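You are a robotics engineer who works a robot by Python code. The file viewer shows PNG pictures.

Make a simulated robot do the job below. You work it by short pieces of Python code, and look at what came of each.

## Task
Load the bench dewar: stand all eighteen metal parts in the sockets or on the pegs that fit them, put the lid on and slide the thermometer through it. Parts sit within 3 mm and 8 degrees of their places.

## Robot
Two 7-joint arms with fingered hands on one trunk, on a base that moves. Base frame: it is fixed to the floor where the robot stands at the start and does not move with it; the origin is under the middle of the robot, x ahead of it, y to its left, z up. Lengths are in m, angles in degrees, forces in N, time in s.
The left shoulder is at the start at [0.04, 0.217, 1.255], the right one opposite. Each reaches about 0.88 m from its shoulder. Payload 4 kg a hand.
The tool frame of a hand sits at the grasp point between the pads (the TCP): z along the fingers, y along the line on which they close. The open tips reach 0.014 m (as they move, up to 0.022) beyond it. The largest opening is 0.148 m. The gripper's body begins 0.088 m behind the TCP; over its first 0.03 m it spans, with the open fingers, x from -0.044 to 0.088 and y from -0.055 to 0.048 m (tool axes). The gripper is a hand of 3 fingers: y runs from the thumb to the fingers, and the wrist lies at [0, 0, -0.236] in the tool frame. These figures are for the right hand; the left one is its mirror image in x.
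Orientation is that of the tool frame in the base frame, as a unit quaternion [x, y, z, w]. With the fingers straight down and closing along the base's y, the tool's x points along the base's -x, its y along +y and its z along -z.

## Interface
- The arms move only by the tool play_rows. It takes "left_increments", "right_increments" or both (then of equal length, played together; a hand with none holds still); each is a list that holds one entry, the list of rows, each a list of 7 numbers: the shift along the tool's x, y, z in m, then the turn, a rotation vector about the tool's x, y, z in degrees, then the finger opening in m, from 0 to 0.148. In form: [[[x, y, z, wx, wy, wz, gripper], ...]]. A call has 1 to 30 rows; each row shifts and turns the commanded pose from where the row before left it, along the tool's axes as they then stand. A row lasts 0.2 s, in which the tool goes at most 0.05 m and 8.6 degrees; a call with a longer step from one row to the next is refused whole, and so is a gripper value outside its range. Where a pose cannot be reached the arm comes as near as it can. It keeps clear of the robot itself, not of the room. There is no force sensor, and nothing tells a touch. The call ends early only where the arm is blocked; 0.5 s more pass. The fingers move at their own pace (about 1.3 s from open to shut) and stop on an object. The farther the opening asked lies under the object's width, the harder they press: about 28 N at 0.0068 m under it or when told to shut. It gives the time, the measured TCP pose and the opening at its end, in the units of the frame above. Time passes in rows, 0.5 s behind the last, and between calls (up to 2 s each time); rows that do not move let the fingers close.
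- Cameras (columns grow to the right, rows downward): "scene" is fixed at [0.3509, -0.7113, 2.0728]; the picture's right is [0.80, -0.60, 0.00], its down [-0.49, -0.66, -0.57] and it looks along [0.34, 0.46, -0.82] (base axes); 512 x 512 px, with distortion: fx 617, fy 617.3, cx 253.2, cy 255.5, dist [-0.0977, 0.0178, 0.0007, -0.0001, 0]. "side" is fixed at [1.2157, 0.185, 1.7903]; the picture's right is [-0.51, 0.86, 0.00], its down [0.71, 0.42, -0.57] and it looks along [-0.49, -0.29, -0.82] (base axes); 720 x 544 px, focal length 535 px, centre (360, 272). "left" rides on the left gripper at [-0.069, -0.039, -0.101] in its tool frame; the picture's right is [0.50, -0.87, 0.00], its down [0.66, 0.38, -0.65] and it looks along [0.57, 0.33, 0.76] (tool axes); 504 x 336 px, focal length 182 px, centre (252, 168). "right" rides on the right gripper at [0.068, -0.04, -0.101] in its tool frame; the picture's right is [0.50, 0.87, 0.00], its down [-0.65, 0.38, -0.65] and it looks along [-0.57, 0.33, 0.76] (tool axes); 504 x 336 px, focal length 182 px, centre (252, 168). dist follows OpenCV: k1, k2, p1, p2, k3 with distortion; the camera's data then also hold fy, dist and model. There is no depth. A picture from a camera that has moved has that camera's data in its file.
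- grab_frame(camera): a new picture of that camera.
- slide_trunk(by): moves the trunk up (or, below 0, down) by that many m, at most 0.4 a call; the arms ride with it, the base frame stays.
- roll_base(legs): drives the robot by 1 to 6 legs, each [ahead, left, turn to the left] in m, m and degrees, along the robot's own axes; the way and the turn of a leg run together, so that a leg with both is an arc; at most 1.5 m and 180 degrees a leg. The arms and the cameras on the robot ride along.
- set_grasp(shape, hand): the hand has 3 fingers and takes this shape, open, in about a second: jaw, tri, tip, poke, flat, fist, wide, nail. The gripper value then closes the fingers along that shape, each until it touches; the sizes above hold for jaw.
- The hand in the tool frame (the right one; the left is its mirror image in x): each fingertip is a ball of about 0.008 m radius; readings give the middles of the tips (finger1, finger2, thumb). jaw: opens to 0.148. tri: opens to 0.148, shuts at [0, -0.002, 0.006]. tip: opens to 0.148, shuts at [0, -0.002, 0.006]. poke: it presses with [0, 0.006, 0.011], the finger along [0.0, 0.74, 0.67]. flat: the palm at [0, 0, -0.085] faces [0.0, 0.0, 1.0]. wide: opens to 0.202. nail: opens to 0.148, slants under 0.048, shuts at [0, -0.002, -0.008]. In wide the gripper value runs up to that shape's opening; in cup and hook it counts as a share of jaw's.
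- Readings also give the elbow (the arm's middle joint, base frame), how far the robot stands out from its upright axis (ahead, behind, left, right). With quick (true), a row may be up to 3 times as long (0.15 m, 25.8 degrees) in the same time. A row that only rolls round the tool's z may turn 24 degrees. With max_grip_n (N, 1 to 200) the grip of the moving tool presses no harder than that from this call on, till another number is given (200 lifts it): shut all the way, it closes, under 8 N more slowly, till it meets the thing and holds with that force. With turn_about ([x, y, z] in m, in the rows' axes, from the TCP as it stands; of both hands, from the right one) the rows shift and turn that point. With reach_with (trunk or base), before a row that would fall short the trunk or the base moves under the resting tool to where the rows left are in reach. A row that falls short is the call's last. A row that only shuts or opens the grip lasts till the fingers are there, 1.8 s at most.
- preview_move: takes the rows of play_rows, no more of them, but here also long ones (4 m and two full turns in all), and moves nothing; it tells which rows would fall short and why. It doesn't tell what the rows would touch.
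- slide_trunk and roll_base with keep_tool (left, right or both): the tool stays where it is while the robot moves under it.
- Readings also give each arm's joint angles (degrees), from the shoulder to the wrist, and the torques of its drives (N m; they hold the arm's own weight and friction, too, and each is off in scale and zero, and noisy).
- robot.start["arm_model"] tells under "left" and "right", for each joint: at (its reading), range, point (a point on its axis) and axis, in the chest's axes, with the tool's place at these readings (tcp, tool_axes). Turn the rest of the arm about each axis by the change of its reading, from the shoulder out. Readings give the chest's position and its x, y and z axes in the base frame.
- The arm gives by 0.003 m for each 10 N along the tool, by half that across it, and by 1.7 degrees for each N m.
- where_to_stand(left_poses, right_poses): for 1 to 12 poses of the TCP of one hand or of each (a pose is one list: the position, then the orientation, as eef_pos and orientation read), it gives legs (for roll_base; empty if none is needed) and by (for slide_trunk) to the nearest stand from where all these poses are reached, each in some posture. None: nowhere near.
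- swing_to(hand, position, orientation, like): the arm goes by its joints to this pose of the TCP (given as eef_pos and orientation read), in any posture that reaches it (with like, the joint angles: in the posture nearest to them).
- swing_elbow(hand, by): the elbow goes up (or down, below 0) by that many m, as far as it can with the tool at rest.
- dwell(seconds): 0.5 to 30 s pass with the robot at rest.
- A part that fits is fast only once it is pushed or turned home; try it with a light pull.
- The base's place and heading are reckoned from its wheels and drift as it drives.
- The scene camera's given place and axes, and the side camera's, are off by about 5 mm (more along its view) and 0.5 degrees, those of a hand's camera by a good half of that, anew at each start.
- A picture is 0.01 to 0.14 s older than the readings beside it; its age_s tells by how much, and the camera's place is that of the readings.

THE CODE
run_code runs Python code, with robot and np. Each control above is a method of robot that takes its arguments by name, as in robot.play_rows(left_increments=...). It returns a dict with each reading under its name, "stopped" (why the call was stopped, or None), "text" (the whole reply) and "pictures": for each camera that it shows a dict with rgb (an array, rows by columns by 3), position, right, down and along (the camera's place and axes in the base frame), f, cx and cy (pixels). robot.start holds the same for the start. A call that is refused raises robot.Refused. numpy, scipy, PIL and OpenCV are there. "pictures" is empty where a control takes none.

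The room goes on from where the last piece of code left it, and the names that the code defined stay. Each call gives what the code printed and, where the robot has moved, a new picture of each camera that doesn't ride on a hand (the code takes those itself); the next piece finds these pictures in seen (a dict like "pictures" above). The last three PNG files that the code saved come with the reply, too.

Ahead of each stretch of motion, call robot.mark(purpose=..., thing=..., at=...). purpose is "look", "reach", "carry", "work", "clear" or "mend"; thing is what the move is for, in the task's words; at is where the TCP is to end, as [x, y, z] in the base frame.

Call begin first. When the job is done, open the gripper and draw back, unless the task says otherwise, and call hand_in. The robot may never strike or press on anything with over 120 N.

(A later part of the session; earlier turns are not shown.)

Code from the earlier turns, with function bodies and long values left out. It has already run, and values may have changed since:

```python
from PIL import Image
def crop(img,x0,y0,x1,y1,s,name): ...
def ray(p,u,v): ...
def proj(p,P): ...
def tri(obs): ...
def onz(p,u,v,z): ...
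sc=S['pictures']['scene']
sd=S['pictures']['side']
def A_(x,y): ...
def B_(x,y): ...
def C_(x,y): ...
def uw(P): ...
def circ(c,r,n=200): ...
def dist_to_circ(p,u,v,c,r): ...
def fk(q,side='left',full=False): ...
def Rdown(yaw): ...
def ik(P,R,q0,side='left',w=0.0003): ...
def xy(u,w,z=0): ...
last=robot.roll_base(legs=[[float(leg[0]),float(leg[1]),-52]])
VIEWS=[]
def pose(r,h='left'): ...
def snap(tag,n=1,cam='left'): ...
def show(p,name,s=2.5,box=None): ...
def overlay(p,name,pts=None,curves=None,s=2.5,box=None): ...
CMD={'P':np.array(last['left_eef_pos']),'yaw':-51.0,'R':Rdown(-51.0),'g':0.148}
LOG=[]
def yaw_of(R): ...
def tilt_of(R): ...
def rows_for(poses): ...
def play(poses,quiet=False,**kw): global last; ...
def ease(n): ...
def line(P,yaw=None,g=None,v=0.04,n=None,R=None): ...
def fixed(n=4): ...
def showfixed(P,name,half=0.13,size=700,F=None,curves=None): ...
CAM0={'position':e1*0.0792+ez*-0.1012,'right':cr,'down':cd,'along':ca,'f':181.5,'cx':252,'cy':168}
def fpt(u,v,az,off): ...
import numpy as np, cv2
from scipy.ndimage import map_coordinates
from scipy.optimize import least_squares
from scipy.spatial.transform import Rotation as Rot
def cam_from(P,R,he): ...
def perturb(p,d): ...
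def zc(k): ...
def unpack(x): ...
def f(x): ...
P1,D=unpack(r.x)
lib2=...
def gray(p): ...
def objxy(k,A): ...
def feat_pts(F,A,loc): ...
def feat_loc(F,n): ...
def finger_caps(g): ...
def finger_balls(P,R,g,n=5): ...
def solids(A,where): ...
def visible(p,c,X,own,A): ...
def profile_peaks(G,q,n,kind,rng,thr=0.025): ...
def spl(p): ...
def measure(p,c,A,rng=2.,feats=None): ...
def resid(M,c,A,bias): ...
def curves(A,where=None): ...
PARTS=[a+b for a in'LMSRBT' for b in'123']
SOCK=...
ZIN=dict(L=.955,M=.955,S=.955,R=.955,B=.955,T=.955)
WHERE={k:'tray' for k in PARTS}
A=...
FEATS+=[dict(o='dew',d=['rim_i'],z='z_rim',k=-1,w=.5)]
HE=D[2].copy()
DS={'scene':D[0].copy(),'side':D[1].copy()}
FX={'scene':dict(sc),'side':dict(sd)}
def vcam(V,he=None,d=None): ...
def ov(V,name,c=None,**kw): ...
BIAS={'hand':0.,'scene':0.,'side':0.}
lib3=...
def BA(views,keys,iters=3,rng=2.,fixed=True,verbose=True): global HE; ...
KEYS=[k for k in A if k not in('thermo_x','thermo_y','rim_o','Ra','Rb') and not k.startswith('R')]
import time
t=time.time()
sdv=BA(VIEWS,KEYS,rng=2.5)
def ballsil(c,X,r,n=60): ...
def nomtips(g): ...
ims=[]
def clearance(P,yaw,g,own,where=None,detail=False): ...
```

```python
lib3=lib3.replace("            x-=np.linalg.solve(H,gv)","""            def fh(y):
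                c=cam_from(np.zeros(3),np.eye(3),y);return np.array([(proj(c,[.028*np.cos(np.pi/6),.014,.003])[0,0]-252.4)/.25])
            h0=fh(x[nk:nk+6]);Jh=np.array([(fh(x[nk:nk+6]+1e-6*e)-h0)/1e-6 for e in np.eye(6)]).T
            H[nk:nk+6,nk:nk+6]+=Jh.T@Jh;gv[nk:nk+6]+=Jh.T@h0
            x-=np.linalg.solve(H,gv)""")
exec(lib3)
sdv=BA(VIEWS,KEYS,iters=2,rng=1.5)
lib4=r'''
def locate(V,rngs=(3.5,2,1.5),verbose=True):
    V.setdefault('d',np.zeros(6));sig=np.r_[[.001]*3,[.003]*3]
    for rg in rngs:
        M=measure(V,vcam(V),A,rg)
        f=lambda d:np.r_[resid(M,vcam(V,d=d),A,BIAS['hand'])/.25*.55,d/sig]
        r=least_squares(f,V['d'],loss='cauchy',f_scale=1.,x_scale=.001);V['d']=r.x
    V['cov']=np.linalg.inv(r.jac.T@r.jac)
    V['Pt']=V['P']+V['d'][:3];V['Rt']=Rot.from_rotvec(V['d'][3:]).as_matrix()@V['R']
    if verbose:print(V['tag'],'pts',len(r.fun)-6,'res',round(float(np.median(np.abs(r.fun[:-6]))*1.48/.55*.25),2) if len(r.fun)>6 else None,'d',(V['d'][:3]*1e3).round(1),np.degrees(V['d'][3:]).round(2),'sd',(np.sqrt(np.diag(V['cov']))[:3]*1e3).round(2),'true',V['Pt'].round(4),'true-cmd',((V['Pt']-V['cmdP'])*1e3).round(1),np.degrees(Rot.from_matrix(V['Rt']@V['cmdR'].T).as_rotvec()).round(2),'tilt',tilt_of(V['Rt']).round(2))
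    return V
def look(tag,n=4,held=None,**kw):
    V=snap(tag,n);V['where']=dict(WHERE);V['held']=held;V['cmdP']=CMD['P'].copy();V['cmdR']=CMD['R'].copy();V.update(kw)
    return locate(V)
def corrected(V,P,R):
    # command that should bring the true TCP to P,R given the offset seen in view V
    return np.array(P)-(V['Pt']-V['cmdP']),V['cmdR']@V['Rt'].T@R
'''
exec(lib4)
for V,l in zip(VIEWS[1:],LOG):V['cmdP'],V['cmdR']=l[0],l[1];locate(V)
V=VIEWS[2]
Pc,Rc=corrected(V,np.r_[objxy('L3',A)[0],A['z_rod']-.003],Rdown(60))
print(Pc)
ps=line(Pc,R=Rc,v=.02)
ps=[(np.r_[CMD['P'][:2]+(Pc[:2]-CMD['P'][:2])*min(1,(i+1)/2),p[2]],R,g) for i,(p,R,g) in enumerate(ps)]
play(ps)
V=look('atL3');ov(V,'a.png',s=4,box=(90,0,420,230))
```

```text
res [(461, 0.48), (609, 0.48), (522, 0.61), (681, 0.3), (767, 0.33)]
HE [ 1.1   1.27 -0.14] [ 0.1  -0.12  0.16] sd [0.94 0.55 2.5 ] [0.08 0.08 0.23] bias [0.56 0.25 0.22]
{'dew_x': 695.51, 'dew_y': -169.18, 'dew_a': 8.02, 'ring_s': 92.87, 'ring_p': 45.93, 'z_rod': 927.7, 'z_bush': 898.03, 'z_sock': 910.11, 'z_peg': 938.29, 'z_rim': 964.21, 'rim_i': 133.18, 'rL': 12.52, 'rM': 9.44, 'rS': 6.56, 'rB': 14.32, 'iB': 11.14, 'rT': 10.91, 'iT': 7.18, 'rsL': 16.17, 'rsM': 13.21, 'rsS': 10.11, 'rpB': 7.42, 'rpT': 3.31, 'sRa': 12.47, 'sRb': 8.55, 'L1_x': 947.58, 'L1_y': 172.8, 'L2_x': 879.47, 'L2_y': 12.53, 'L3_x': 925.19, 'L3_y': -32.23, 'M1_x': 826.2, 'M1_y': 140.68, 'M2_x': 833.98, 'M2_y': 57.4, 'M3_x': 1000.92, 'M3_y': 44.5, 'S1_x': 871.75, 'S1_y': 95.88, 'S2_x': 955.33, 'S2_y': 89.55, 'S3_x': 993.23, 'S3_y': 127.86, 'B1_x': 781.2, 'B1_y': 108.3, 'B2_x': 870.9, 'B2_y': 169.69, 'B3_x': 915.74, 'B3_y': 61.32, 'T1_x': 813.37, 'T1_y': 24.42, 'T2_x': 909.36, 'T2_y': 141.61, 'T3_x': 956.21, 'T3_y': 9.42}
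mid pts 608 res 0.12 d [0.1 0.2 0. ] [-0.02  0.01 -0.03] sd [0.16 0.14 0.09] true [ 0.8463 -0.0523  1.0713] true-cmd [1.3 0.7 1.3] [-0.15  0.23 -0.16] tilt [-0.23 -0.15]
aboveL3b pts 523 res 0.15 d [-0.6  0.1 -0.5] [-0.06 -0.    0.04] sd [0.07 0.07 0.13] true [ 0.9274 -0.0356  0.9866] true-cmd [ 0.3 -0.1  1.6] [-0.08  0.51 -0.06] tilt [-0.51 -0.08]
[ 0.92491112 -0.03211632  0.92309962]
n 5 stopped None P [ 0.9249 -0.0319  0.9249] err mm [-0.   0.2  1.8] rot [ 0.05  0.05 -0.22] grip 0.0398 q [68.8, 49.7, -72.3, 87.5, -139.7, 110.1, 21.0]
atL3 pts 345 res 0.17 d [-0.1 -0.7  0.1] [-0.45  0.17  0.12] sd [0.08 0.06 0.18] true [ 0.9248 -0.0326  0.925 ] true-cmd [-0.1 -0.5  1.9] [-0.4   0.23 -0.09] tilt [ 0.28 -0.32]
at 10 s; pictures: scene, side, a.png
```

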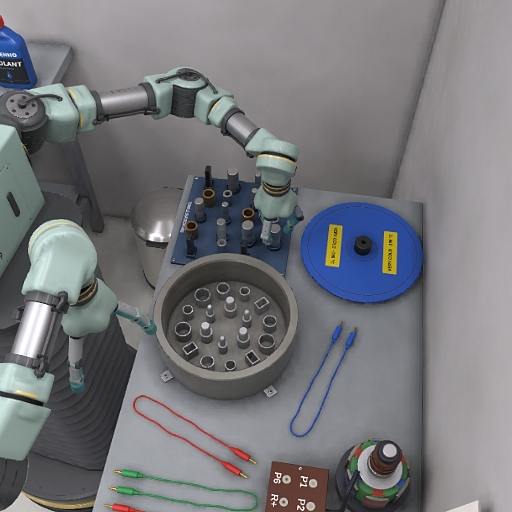

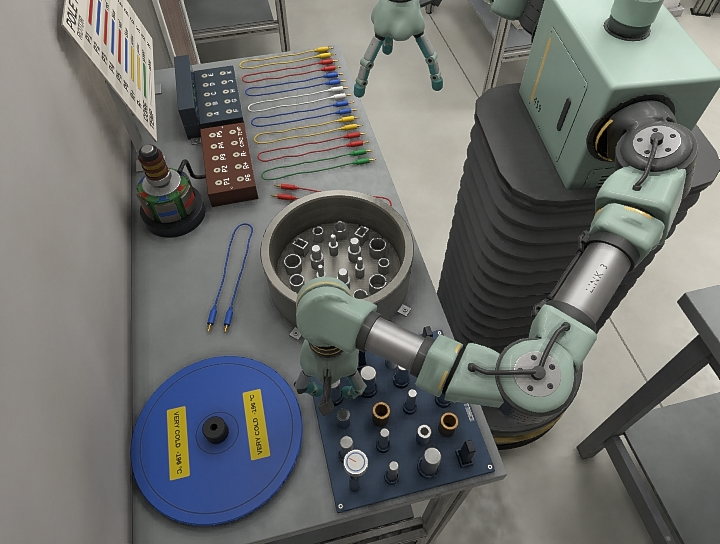

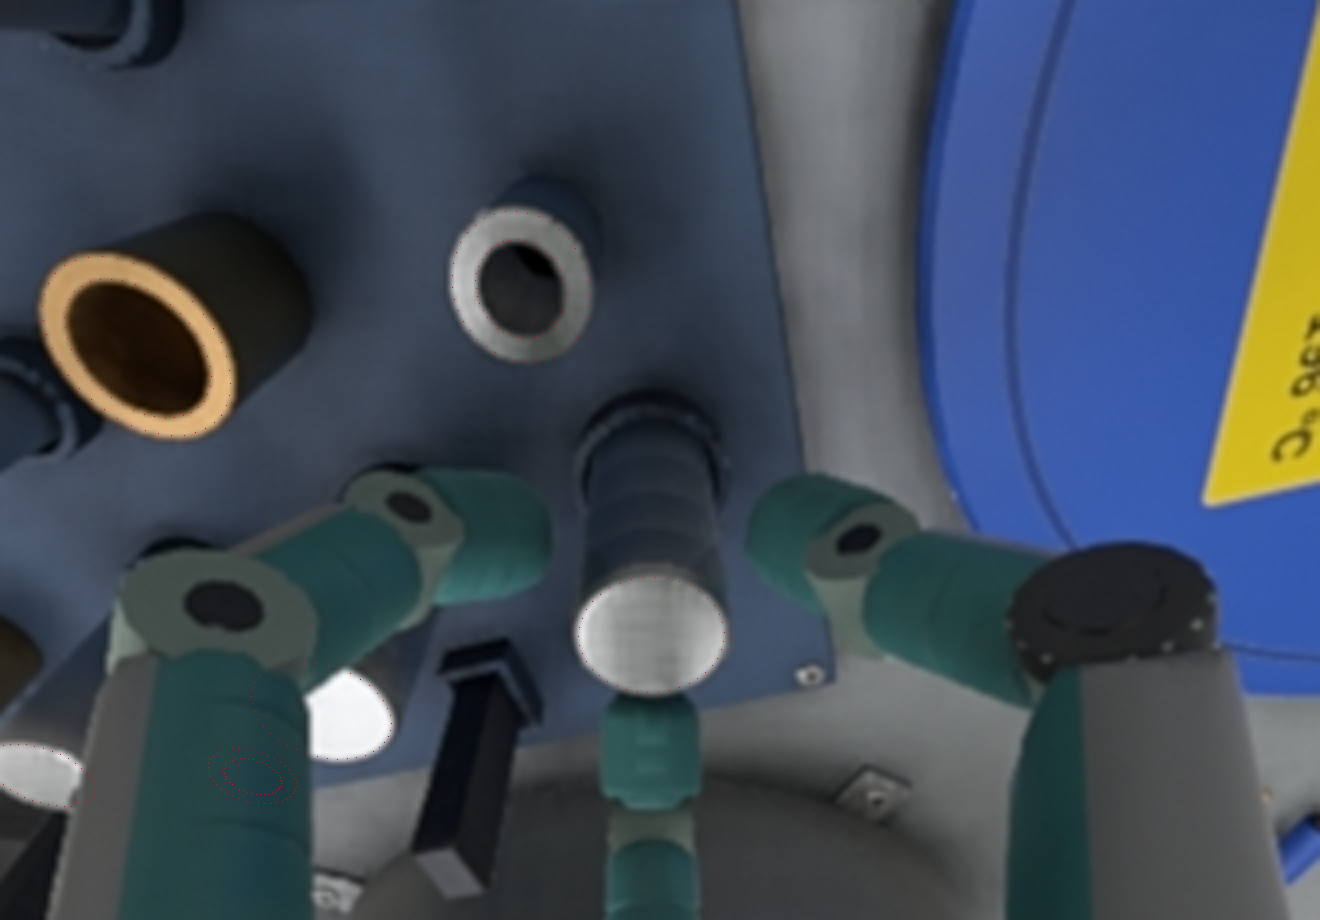

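```python
V0=look('atL3b')
print('cam reading',V0['position'],V0['along'],VIEWS[-2]['position'],VIEWS[-2]['along'],V0['R']@CAM0['along'],vcam(V0)['along'])
def circ_fit(V,c,X0,r,kind=1,rng=3,bias=None,free='xy',arc=None,axis=None):
    # fit the centre of a (near) horizontal circle seen in view V
    X=np.array(X0,float);G=spl(V);t=np.linspace(0,2*np.pi,48,endpoint=False) if arc is None else np.radians(np.linspace(*arc,36))
    e=np.stack([np.cos(t),np.sin(t),0*t],1);tg=np.stack([-np.sin(t),np.cos(t),0*t],1);b=BIAS['hand'] if bias is None else bias
    for it in range(3):
        q=proj(c,X+r*e);tt=proj(c,X+r*e+1e-4*tg)-q;tt/=np.linalg.norm(tt,axis=1)[:,None];n=np.stack([-tt[:,1],tt[:,0]],1);n*=np.sign(((proj(c,X+1.01*r*e)-q)*n).sum(1))[:,None]
        s,w,ok=profile_peaks(G,q,n,kind,rng if it==0 else 1.5);Q=q+s[:,None]*n
        def f(d):
            Y=X.copy();Y[:len(d)]+=d
            return (((proj(c,Y+r*e)-Q)*n).sum(1)+b*(kind if kind!=2 else 0))[ok]*np.clip(w[ok]/.15,.3,1)
        rr=least_squares(f,np.zeros(len(free)),loss='cauchy',f_scale=.3,x_scale=.001);X[:len(free)]+=rr.x
    return X,float(np.median(np.abs(rr.fun))*1.48),int(ok.sum())
top=np.r_[objxy('L3',A)[0],A['z_rod']]
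X0=circ_fit(V0,vcam(V0),top,A['rL']);print(X0,V0['Rt'].T@(X0[0]-V0['Pt']))
play([(CMD['P'],CMD['R'],0.0)],max_grip_n=15)
print(last['left_fingertips'])
V=look('closedL3',skip=['L3'])
X1=circ_fit(V,vcam(V),top,A['rL']);print(X1,V['Rt'].T@(X1[0]-V['Pt']))
ov(V,'a.png',s=7,box=(170,80,340,220))
```

```text
atL3b pts 344 res 0.17 d [-0.1 -0.7  0.1] [-0.46  0.18  0.12] sd [0.08 0.06 0.18] true [ 0.9248 -0.0326  0.925 ] true-cmd [-0.1 -0.5  1.9] [-0.41  0.23 -0.09] tilt [ 0.28 -0.33]
cam reading [0.9929 0.0068 1.0265] [-0.5625 -0.3269 -0.7594] [0.9929 0.0068 1.0265] [-0.5625 -0.3269 -0.7594] [-0.56083453 -0.32351903 -0.7621024 ] [-0.56142897 -0.32855573 -0.75950553]
(array([ 0.92512337, -0.03221932,  0.92769516]), 0.08776537152485299, 48) [-4.77921267e-04 -9.51569355e-05 -2.72210059e-03]
n 1 stopped None P [ 0.9247 -0.0315  0.9248] err mm [-0.2  0.6  1.7] rot [-0.05 -0.   -0.06] grip 0.0236 q [68.7, 49.8, -72.3, 87.8, -139.7, 110.1, 21.1]
[[-0.0175, 0.0102, 0.0066], [0.0159, 0.0091, 0.005], [0.0, -0.0195, 0.0063]]
closedL3 pts 311 res 0.17 d [-0.3 -0.8 -0.6] [-0.13  0.14 -0.05] sd [0.09 0.07 0.25] true [ 0.9244 -0.0323  0.9242] true-cmd [-0.5 -0.2  1.1] [-0.17  0.13 -0.1 ] tilt [ 0.37 -0.1 ]
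(array([ 0.92495199, -0.03150089,  0.92769516]), 0.2274140003123103, 48) [-0.00095604 -0.00010479 -0.00344345]
at 12 s; pictures: scene, side, a.png
```

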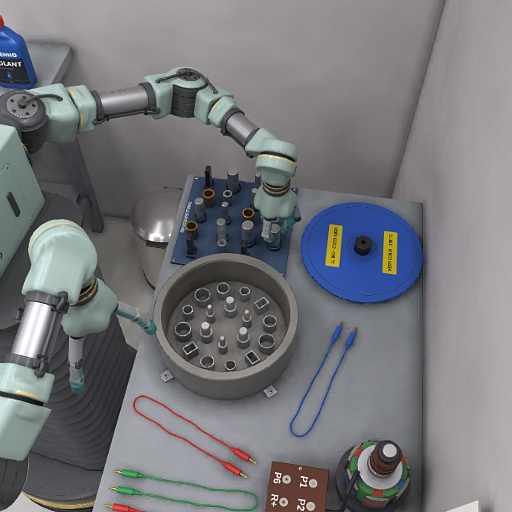

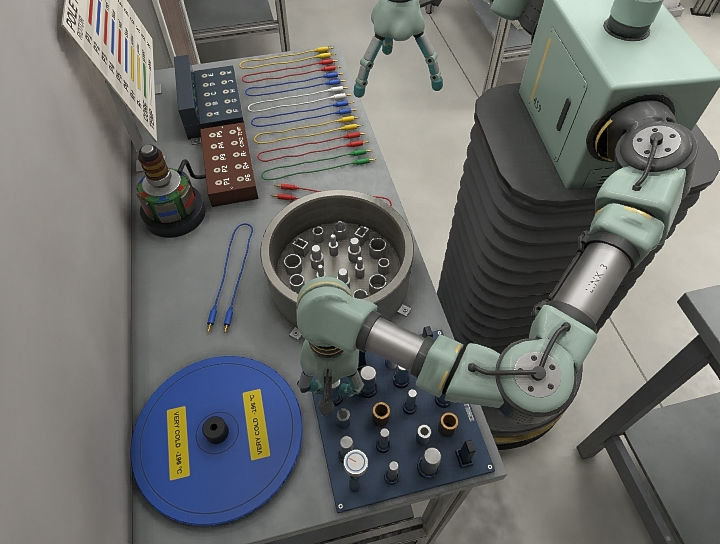

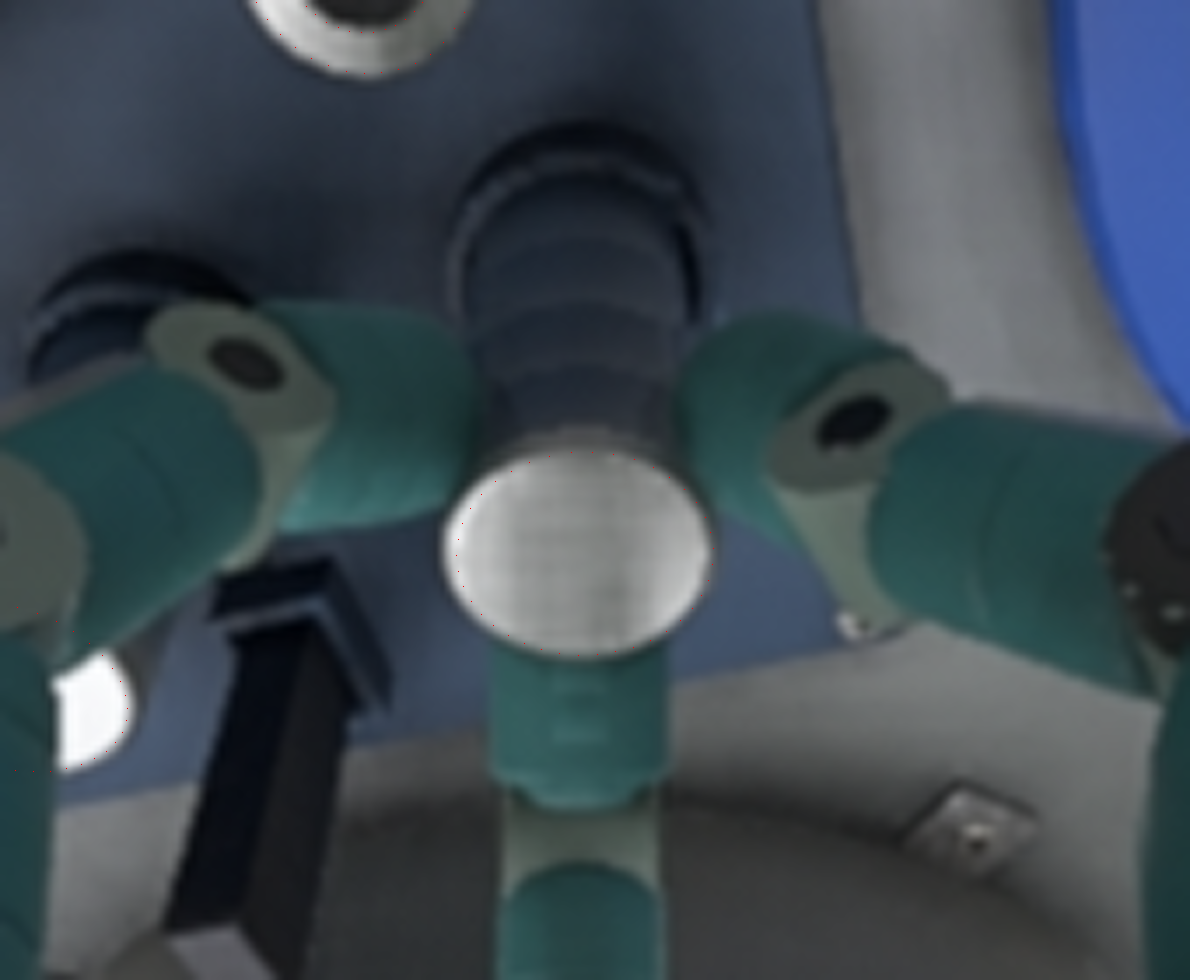

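```python
lib5=r'''
def arch(Pb,Rb,H,ra=.045,rb=.03,g=None,vmax=.046,acc=.011,v0=.008,v1=.006,gs=None):
    # up from the present pose to height H, across, down to Pb; rounded corners, smooth speed
    Pa,Ra=CMD['P'],CMD['R'];Pb=np.array(Pb,float);g=CMD['g'] if g is None else g
    U=np.r_[Pa[:2],H];W=np.r_[Pb[:2],H];L=np.linalg.norm(W-U);e=(W-U)/L;z=np.array([0,0,1.])
    ra=min(ra,H-Pa[2]);rb=min(rb,H-Pb[2]);ha=min(1.3*ra,L*.5);hb=min(1.3*rb,L*.5)
    t=np.linspace(0,1,40)[:,None];bz=lambda a,b,c:(1-t)**2*a+2*t*(1-t)*b+t*t*c;ln=lambda a,b:a+(b-a)*t
    segs=[ln(Pa,U-ra*z),bz(U-ra*z,U,U+ha*e),ln(U+ha*e,W-hb*e),bz(W-hb*e,W,W-rb*z),ln(W-rb*z,Pb)]
    C=np.vstack(segs);s=np.r_[0,np.cumsum(np.linalg.norm(np.diff(C,axis=0),axis=1)+1e-9)]
    w=Rot.from_matrix(Rb@Ra.T).as_rotvec();ang=np.degrees(np.linalg.norm(w))
    s0,s1=s[55],s[145];u=np.clip((s-s0)/(s1-s0),0,1);fr=.5*u+.5*u*u*(3-2*u)
    vl=np.full(len(s),vmax);vl[40:80]=.03;vl[120:160]=.024
    vl=np.minimum(vl,7.8/np.maximum(ang*np.gradient(fr)/np.maximum(np.gradient(s),1e-7),1e-6));vl[0]=v0;vl[-1]=v1
    for i in range(1,len(s)):vl[i]=min(vl[i],np.sqrt(vl[i-1]**2+2*acc*(s[i]-s[i-1])))
    for i in range(len(s)-2,-1,-1):vl[i]=min(vl[i],np.sqrt(vl[i+1]**2+2*acc*.7*(s[i+1]-s[i])))
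    T=np.r_[0,np.cumsum(np.diff(s)/(.5*(vl[1:]+vl[:-1])))];n=int(np.ceil(T[-1]));ts=np.arange(1,n+1)*T[-1]/n;out=[]
    for x in ts:
        p=np.array([np.interp(x,T,C[:,j]) for j in range(3)]);f=np.interp(x,T,fr)
        out.append((p,Rot.from_rotvec(w*f).as_matrix()@Ra,g if (gs is None or f>.15) else gs))
    out[-1]=(Pb,Rb,g);return out
'''
exec(lib5)
GC=np.array([-.0008,-.0001,0])
sock='sL2';WHERE['L3']='hand'
tg=np.r_[objxy(sock,A)[0],.990]
Pc=tg-np.array([0,0,.0012])-Rdown(60)@GC
ps=arch(Pc,Rdown(60),1.06)
print(len(ps));print(np.array([p[0] for p in ps]).round(3))
print(robot.preview_move(left_increments=[rows_for(ps)])['text'])
robot.mark(purpose="carry",thing="large steel rod",at=[float(tg[0]),float(tg[1]),.953])
play(ps)
V=look('hoverL3',held=(.0125,.070))
ov(V,'a.png',s=4,box=(90,0,420,230));F=showfixed(CMD['P']-[0,0,.04],'b.png',half=.1)
```

```text
18
[[ 0.925 -0.032  0.936]
 [ 0.925 -0.032  0.958]
 [ 0.925 -0.032  0.991]
 [ 0.925 -0.032  1.022]
 [ 0.913 -0.036  1.047]
 [ 0.888 -0.043  1.058]
 [ 0.86  -0.051  1.06 ]
 [ 0.825 -0.062  1.06 ]
 [ 0.783 -0.074  1.06 ]
 [ 0.741 -0.086  1.06 ]
 [ 0.704 -0.098  1.06 ]
 [ 0.673 -0.107  1.06 ]
 [ 0.648 -0.114  1.06 ]
 [ 0.627 -0.12   1.055]
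 [ 0.615 -0.124  1.037]
 [ 0.614 -0.124  1.014]
 [ 0.614 -0.124  0.998]
 [ 0.614 -0.124  0.989]]
every row is in reach
left fingertips at the last pose, as now bent (base frame): [[0.615, -0.104, 0.984], [0.599, -0.133, 0.985], [0.631, -0.133, 0.984]]
n 18 stopped None P [ 0.6158 -0.1244  0.9907] err mm [ 1.6 -0.4  1.9] rot [ 0.    0.   -0.16] grip 0.0236 q [76.8, 20.5, -78.8, 114.6, -143.3, 125.9, 68.6]
hoverL3 pts 278 res 0.28 d [ 0.1 -1.6 -0.1] [0.11 0.01 0.12] sd [0.16 0.15 0.22] true [ 0.6159 -0.126   0.9906] true-cmd [ 1.7 -2.   1.8] [ 0.11  0.02 -0.04] tilt [-0.02  0.11]
at 17 s; pictures: scene, side, a.png, b.png
```

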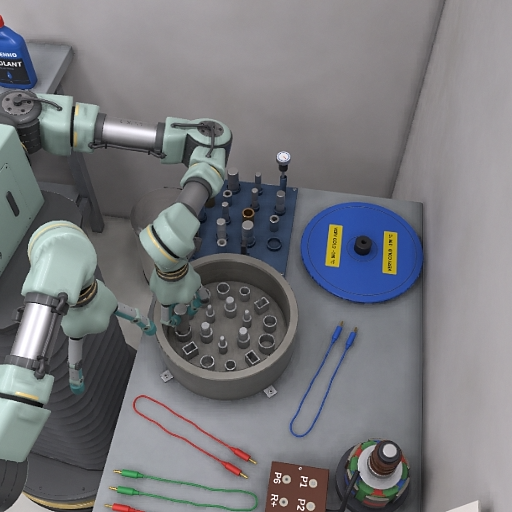

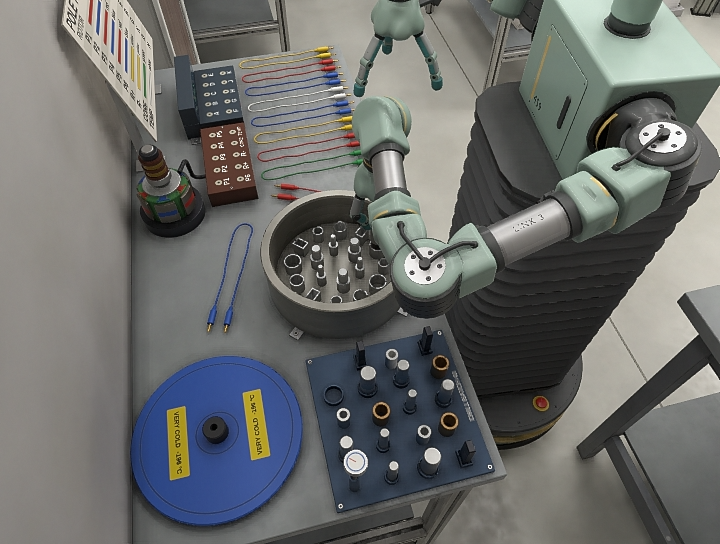

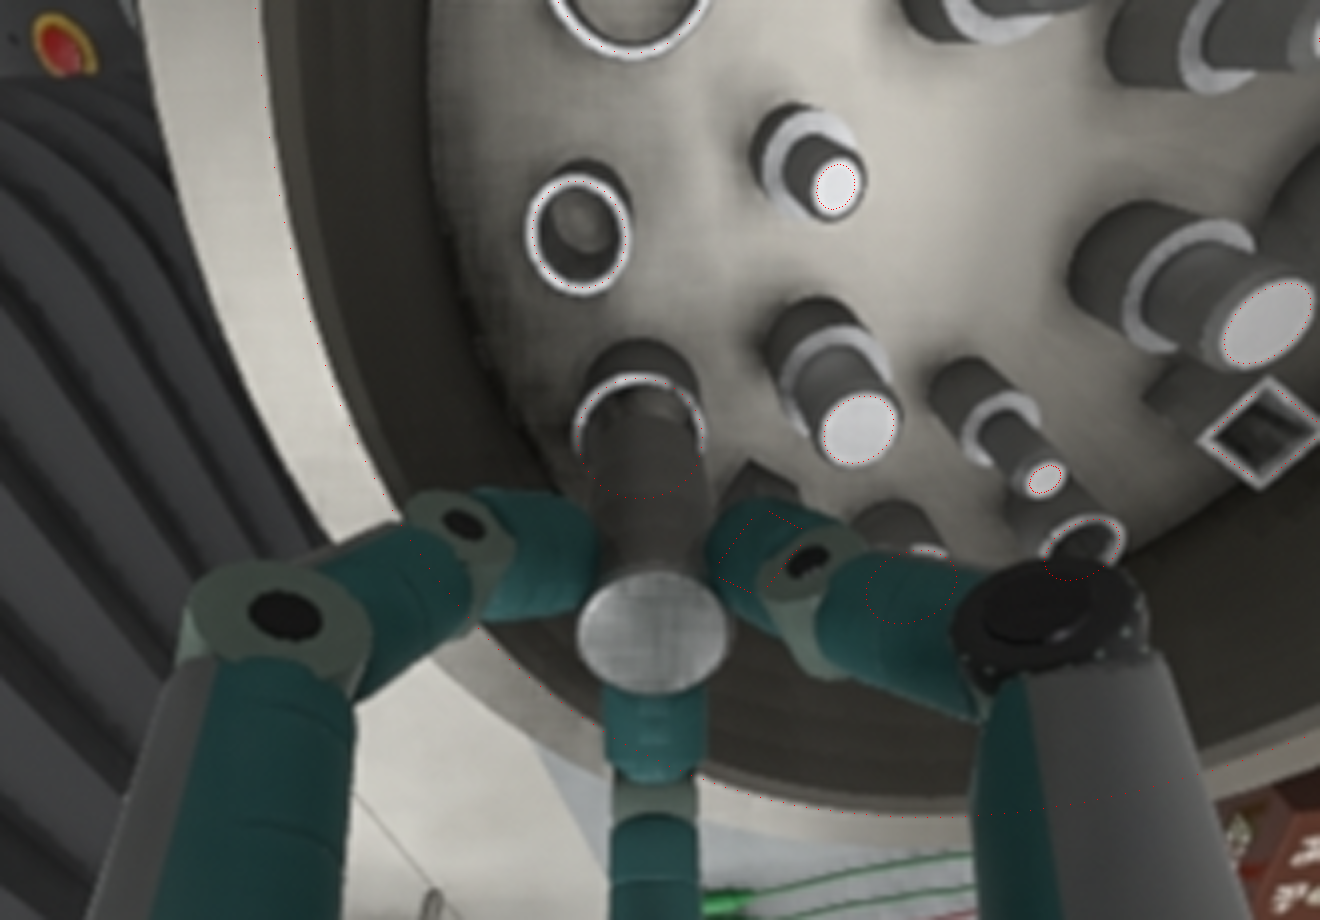

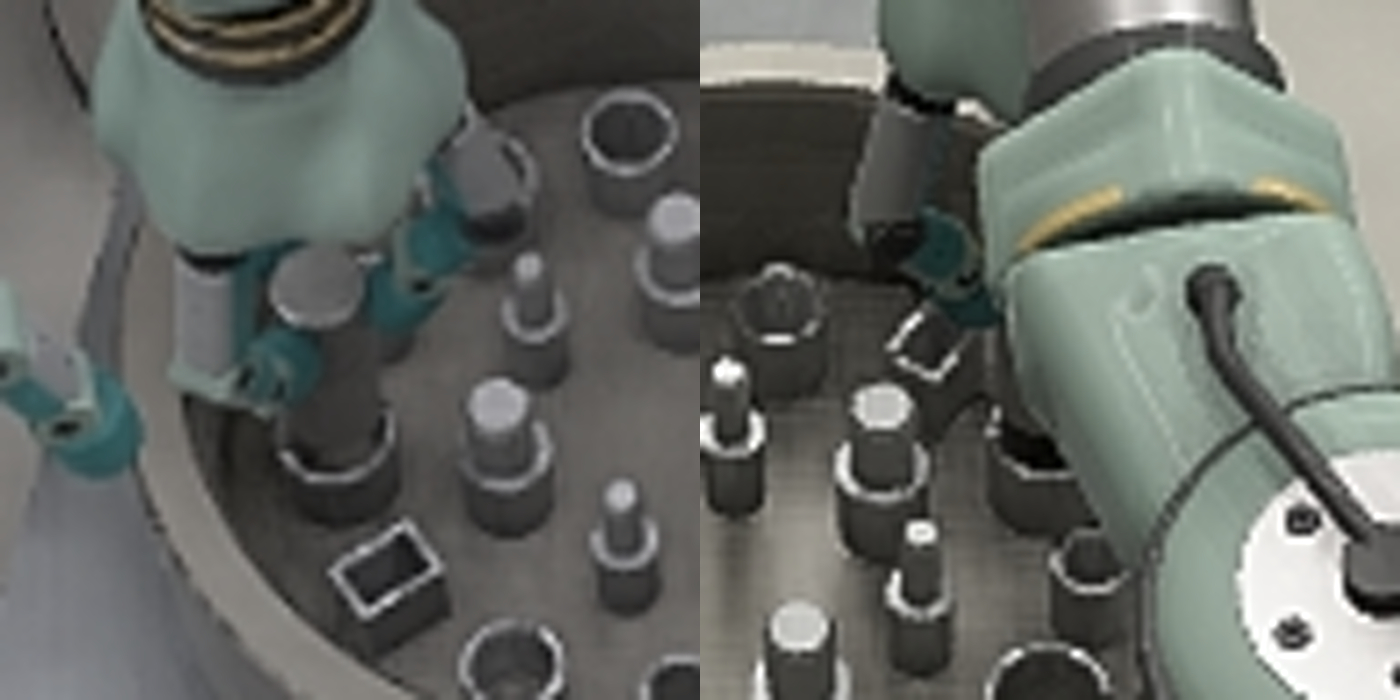

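```python
BV=[VIEWS[0],VIEWS[1],VIEWS[2],VIEWS[4],VIEWS[6]];print([V['tag'] for V in BV])
sdv=BA(BV,KEYS,iters=2,rng=1.5)
for V in BV[1:]:locate(V,rngs=(1.5,))
V=VIEWS[-1]
def stretch(V,lo,hi,gam=.7):
    W=dict(V);W['rgbf']=np.clip((V['rgbf']-lo)/(hi-lo),0,1)**gam*255;return W
def cyl_curves(c,top,axis,r,L):
    a=np.cross(axis,[1,0,0]);a/=np.linalg.norm(a);b=np.cross(axis,a);t=np.linspace(0,2*np.pi,70)
    ring=r*(np.cos(t)[:,None]*a+np.sin(t)[:,None]*b)
    d=c['position']-top;d-=axis*(d@axis);D=np.linalg.norm(d);d/=D;n=np.cross(axis,d);ca=r/D;sa=np.sqrt(1-ca*ca);s=np.linspace(0,L,30)[:,None]
    return [top+ring,top+axis*L+ring,top+r*(ca*d+sa*n)+s*axis,top+r*(ca*d-sa*n)+s*axis]
V8=snap('h8',10);VIEWS.pop();V['rgbf']=(V['rgbf']*4+V8['rgbf']*10)/14;V.pop('spl');V.pop('gray')
c=vcam(V);X=circ_fit(V,c,V['Pt']+V['Rt']@[-.0009,0,-.0034],A['rL']);print(X,V['Rt'].T@(X[0]-V['Pt']),objxy('sL2',A)[0])
W=stretch(V,25,130)
im1=ov(W,None,s=9,box=(215,78,290,180),extra=cyl_curves(c,X[0],np.array([0,0,-1.]),.0125,.070))
im0=overlay(W,None,s=9,box=(215,78,290,180))
Image.fromarray(np.hstack([im0,im1])).save('a.png')
```

```text
['start', 'mid', 'aboveL3b', 'atL3b', 'hoverL3']
res [(465, 0.52), (608, 0.49), (524, 0.64), (346, 0.69), (293, 0.55), (681, 0.33), (769, 0.36)]
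HE [ 1.54  1.43 -0.1 ] [ 0.11 -0.04  0.26] sd [0.57 0.42 2.48] [0.06 0.07 0.14] bias [0.51 0.21 0.17]
{'dew_x': 694.83, 'dew_y': -168.38, 'dew_a': 5.37, 'ring_s': 92.83, 'ring_p': 45.9, 'z_rod': 927.81, 'z_bush': 898.23, 'z_sock': 910.41, 'z_peg': 938.56, 'z_rim': 964.4, 'rim_i': 133.0, 'rL': 12.53, 'rM': 9.51, 'rS': 6.53, 'rB': 14.41, 'iB': 11.1, 'rT': 10.95, 'iT': 7.14, 'rsL': 16.23, 'rsM': 13.23, 'rsS': 10.22, 'rpB': 7.68, 'rpT': 3.73, 'sRa': 12.52, 'sRb': 8.62, 'L1_x': 947.65, 'L1_y': 172.8, 'L2_x': 879.22, 'L2_y': 12.81, 'L3_x': 924.73, 'L3_y': -32.1, 'M1_x': 826.2, 'M1_y': 141.07, 'M2_x': 833.81, 'M2_y': 57.77, 'M3_x': 1000.63, 'M3_y': 44.41, 'S1_x': 871.52, 'S1_y': 96.18, 'S2_x': 955.15, 'S2_y': 89.55, 'S3_x': 993.16, 'S3_y': 127.72, 'B1_x': 781.21, 'B1_y': 108.78, 'B2_x': 871.0, 'B2_y': 169.89, 'B3_x': 915.51, 'B3_y': 61.44, 'T1_x': 813.11, 'T1_y': 24.83, 'T2_x': 909.37, 'T2_y': 141.72, 'T3_x': 955.9, 'T3_y': 9.44}
mid pts 609 res 0.12 d [0.2 0.4 0.1] [ 0.   -0.04 -0.08] sd [0.16 0.14 0.09] true [ 0.8464 -0.0521  1.0714] true-cmd [1.4 0.9 1.4] [-0.13  0.17 -0.21] tilt [-0.17 -0.13]
aboveL3b pts 524 res 0.16 d [-0.6  0.5 -0.4] [ 0.01 -0.02 -0.01] sd [0.07 0.07 0.13] true [ 0.9274 -0.0352  0.9867] true-cmd [0.3 0.3 1.7] [-0.02  0.49 -0.11] tilt [-0.49 -0.02]
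atL3b pts 345 res 0.16 d [-0.1 -0.3  0.1] [-0.31  0.11  0.06] sd [0.08 0.06 0.17] true [ 0.9248 -0.0322  0.925 ] true-cmd [-0.1 -0.1  1.9] [-0.26  0.17 -0.15] tilt [ 0.34 -0.18]
hoverL3 pts 293 res 0.13 d [ 0.  -0.2 -0.1] [0.07 0.01 0.09] sd [0.12 0.1  0.16] true [ 0.6158 -0.1246  0.9906] true-cmd [ 1.6 -0.5  1.8] [ 0.07  0.01 -0.07] tilt [-0.01  0.07]
(array([ 0.61655949, -0.12437272,  0.99404037]), 0.18846392024474995, 48) [-0.00053121 -0.00052029 -0.00340072] [ 0.61419234 -0.12239528]
at 17 s; pictures: a.png
```

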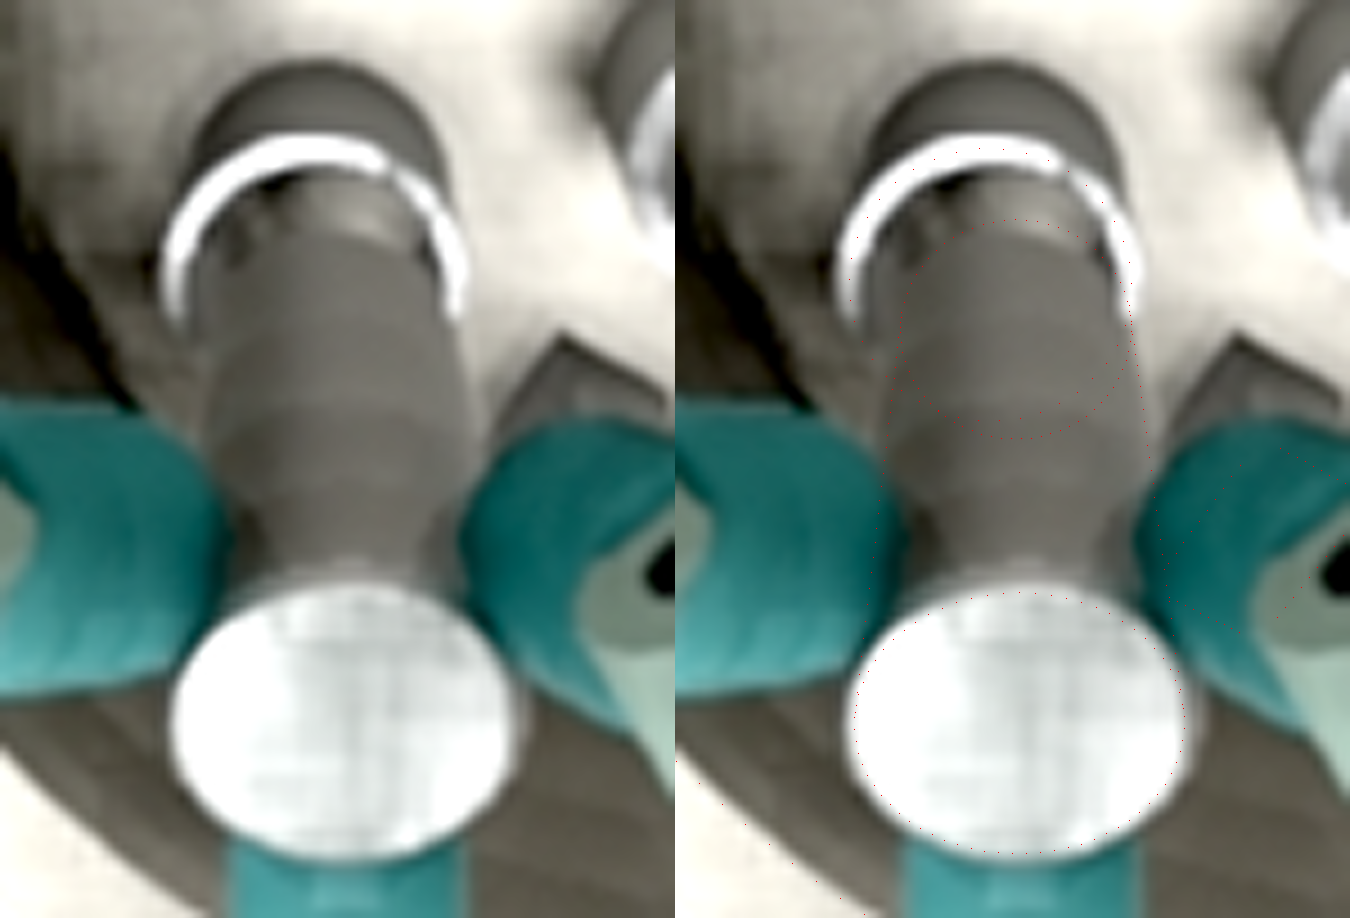

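```python
V=VIEWS[-1];W=stretch(V,20,220,.8)
ex=[circ(np.r_[objxy('sS1',A)[0],.886],.009,40),circ(np.r_[objxy('sS1',A)[0],.886],.0115,40),circ(np.r_[objxy('sL2',A)[0],.886],.0175,50)]
for k,r1,r2_ in[('pT1',.0095,.005),('pB2',.0135,.009),('pT2',.0095,.005),('pB3',.0135,.009)]:
    ex+=[circ(np.r_[objxy(k,A)[0],.915],r1,50),circ(np.r_[objxy(k,A)[0],.886],r1,50),circ(np.r_[objxy(k,A)[0],.937],r2_,40)]
ov(W,'a.png',s=7,box=(210,15,420,130),extra=ex)
```

```text
at 17 s; pictures: a.png
```

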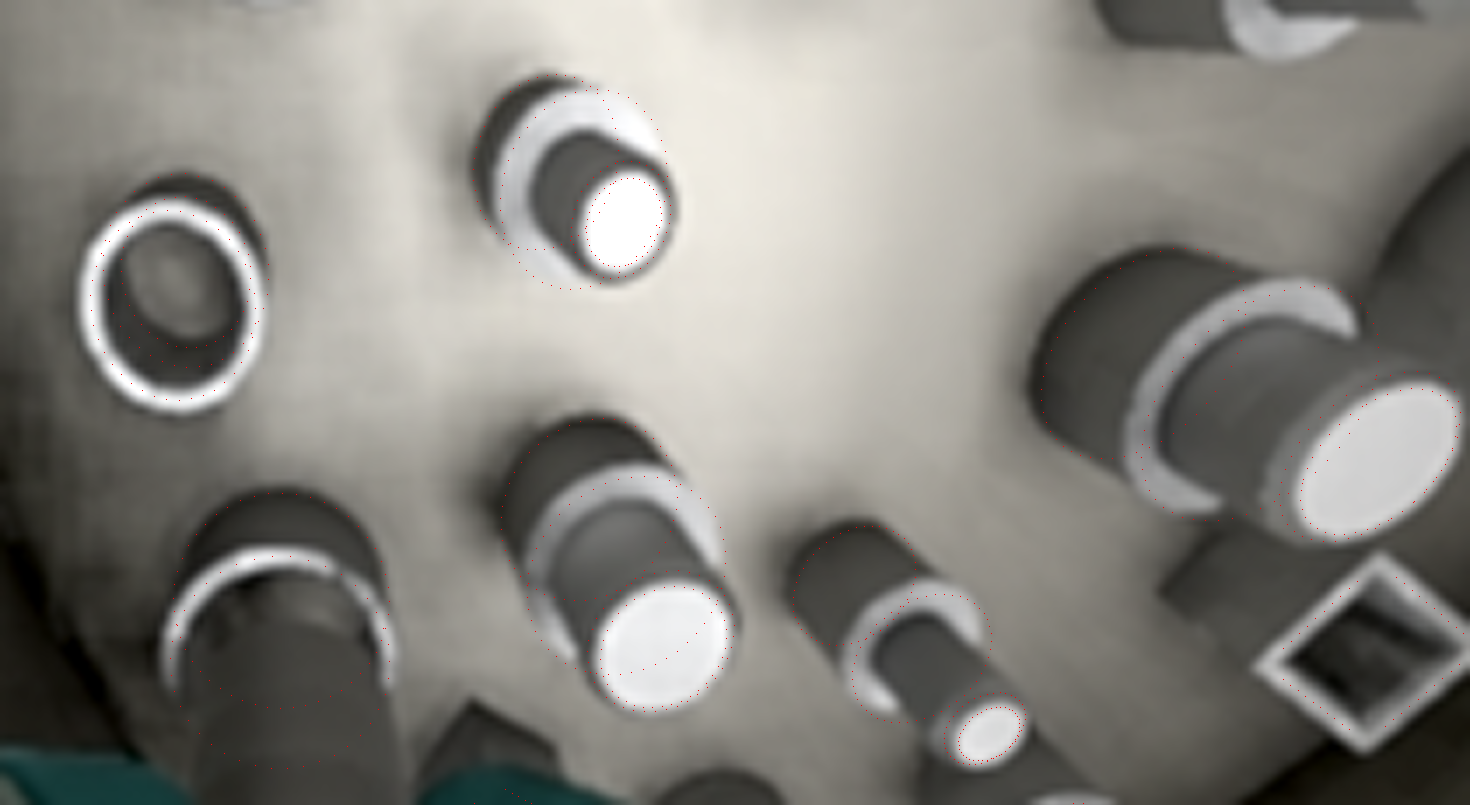

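```python
def descend(dxy,zc,zmid,R=None,v=.008,g=None):
    # centre while coming down to zmid (above the rim), then straight down to zc (commanded heights)
    P0_=CMD['P'];R=CMD['R'] if R is None else R;xy_=P0_[:2]+dxy;g=CMD['g'] if g is None else g
    ps=[(np.r_[xy_,P0_[2]+(zmid-P0_[2])*.45],R,g),(np.r_[xy_,zmid],R,g)]
    n=int(np.ceil((zmid-zc)/v));w=np.ones(n);w[0]=.7;w[-1]=.6;s=np.cumsum(w)/w.sum()
    return ps+[(np.r_[xy_,zmid+(zc-zmid)*t],R,g) for t in s]
oz=V['Pt'][2]-CMD['P'][2]
play(descend(np.array([-.0016,.0018]),.9526-oz,.981-oz))
V=look('inL3',held=(.0125,.070))
c=vcam(V);X=circ_fit(V,c,V['Pt']+V['Rt']@[-.0005,-.0005,-.0034],A['rL']);print(X,V['Rt'].T@(X[0]-V['Pt']),objxy('sL2',A)[0])
ov(stretch(V,10,200,.8),'a.png',s=4,box=(90,0,420,230));F=showfixed(CMD['P']-[0,0,.01],'b.png',half=.1)
```

```text
n 6 stopped None P [ 0.6126 -0.1215  0.9527] err mm [-0.   0.7  1.9] rot [-0.1  -0.06  0.  ] grip 0.0239 q [72.8, 20.8, -81.2, 114.6, -146.5, 122.6, 70.0]
inL3 pts 250 res 0.18 d [0.9 0.  0.1] [ 0.08 -0.13 -0.04] sd [0.07 0.06 0.14] true [ 0.6135 -0.1215  0.9528] true-cmd [0.8 0.8 2. ] [-0.02 -0.19 -0.04] tilt [ 0.19 -0.02]
(array([ 0.6142226 , -0.12127155,  0.95619102]), 0.19790873727667282, 48) [-0.00054643 -0.00056904 -0.00339973] [ 0.61419234 -0.12239528]
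at 19 s; pictures: scene, side, a.png, b.png
```

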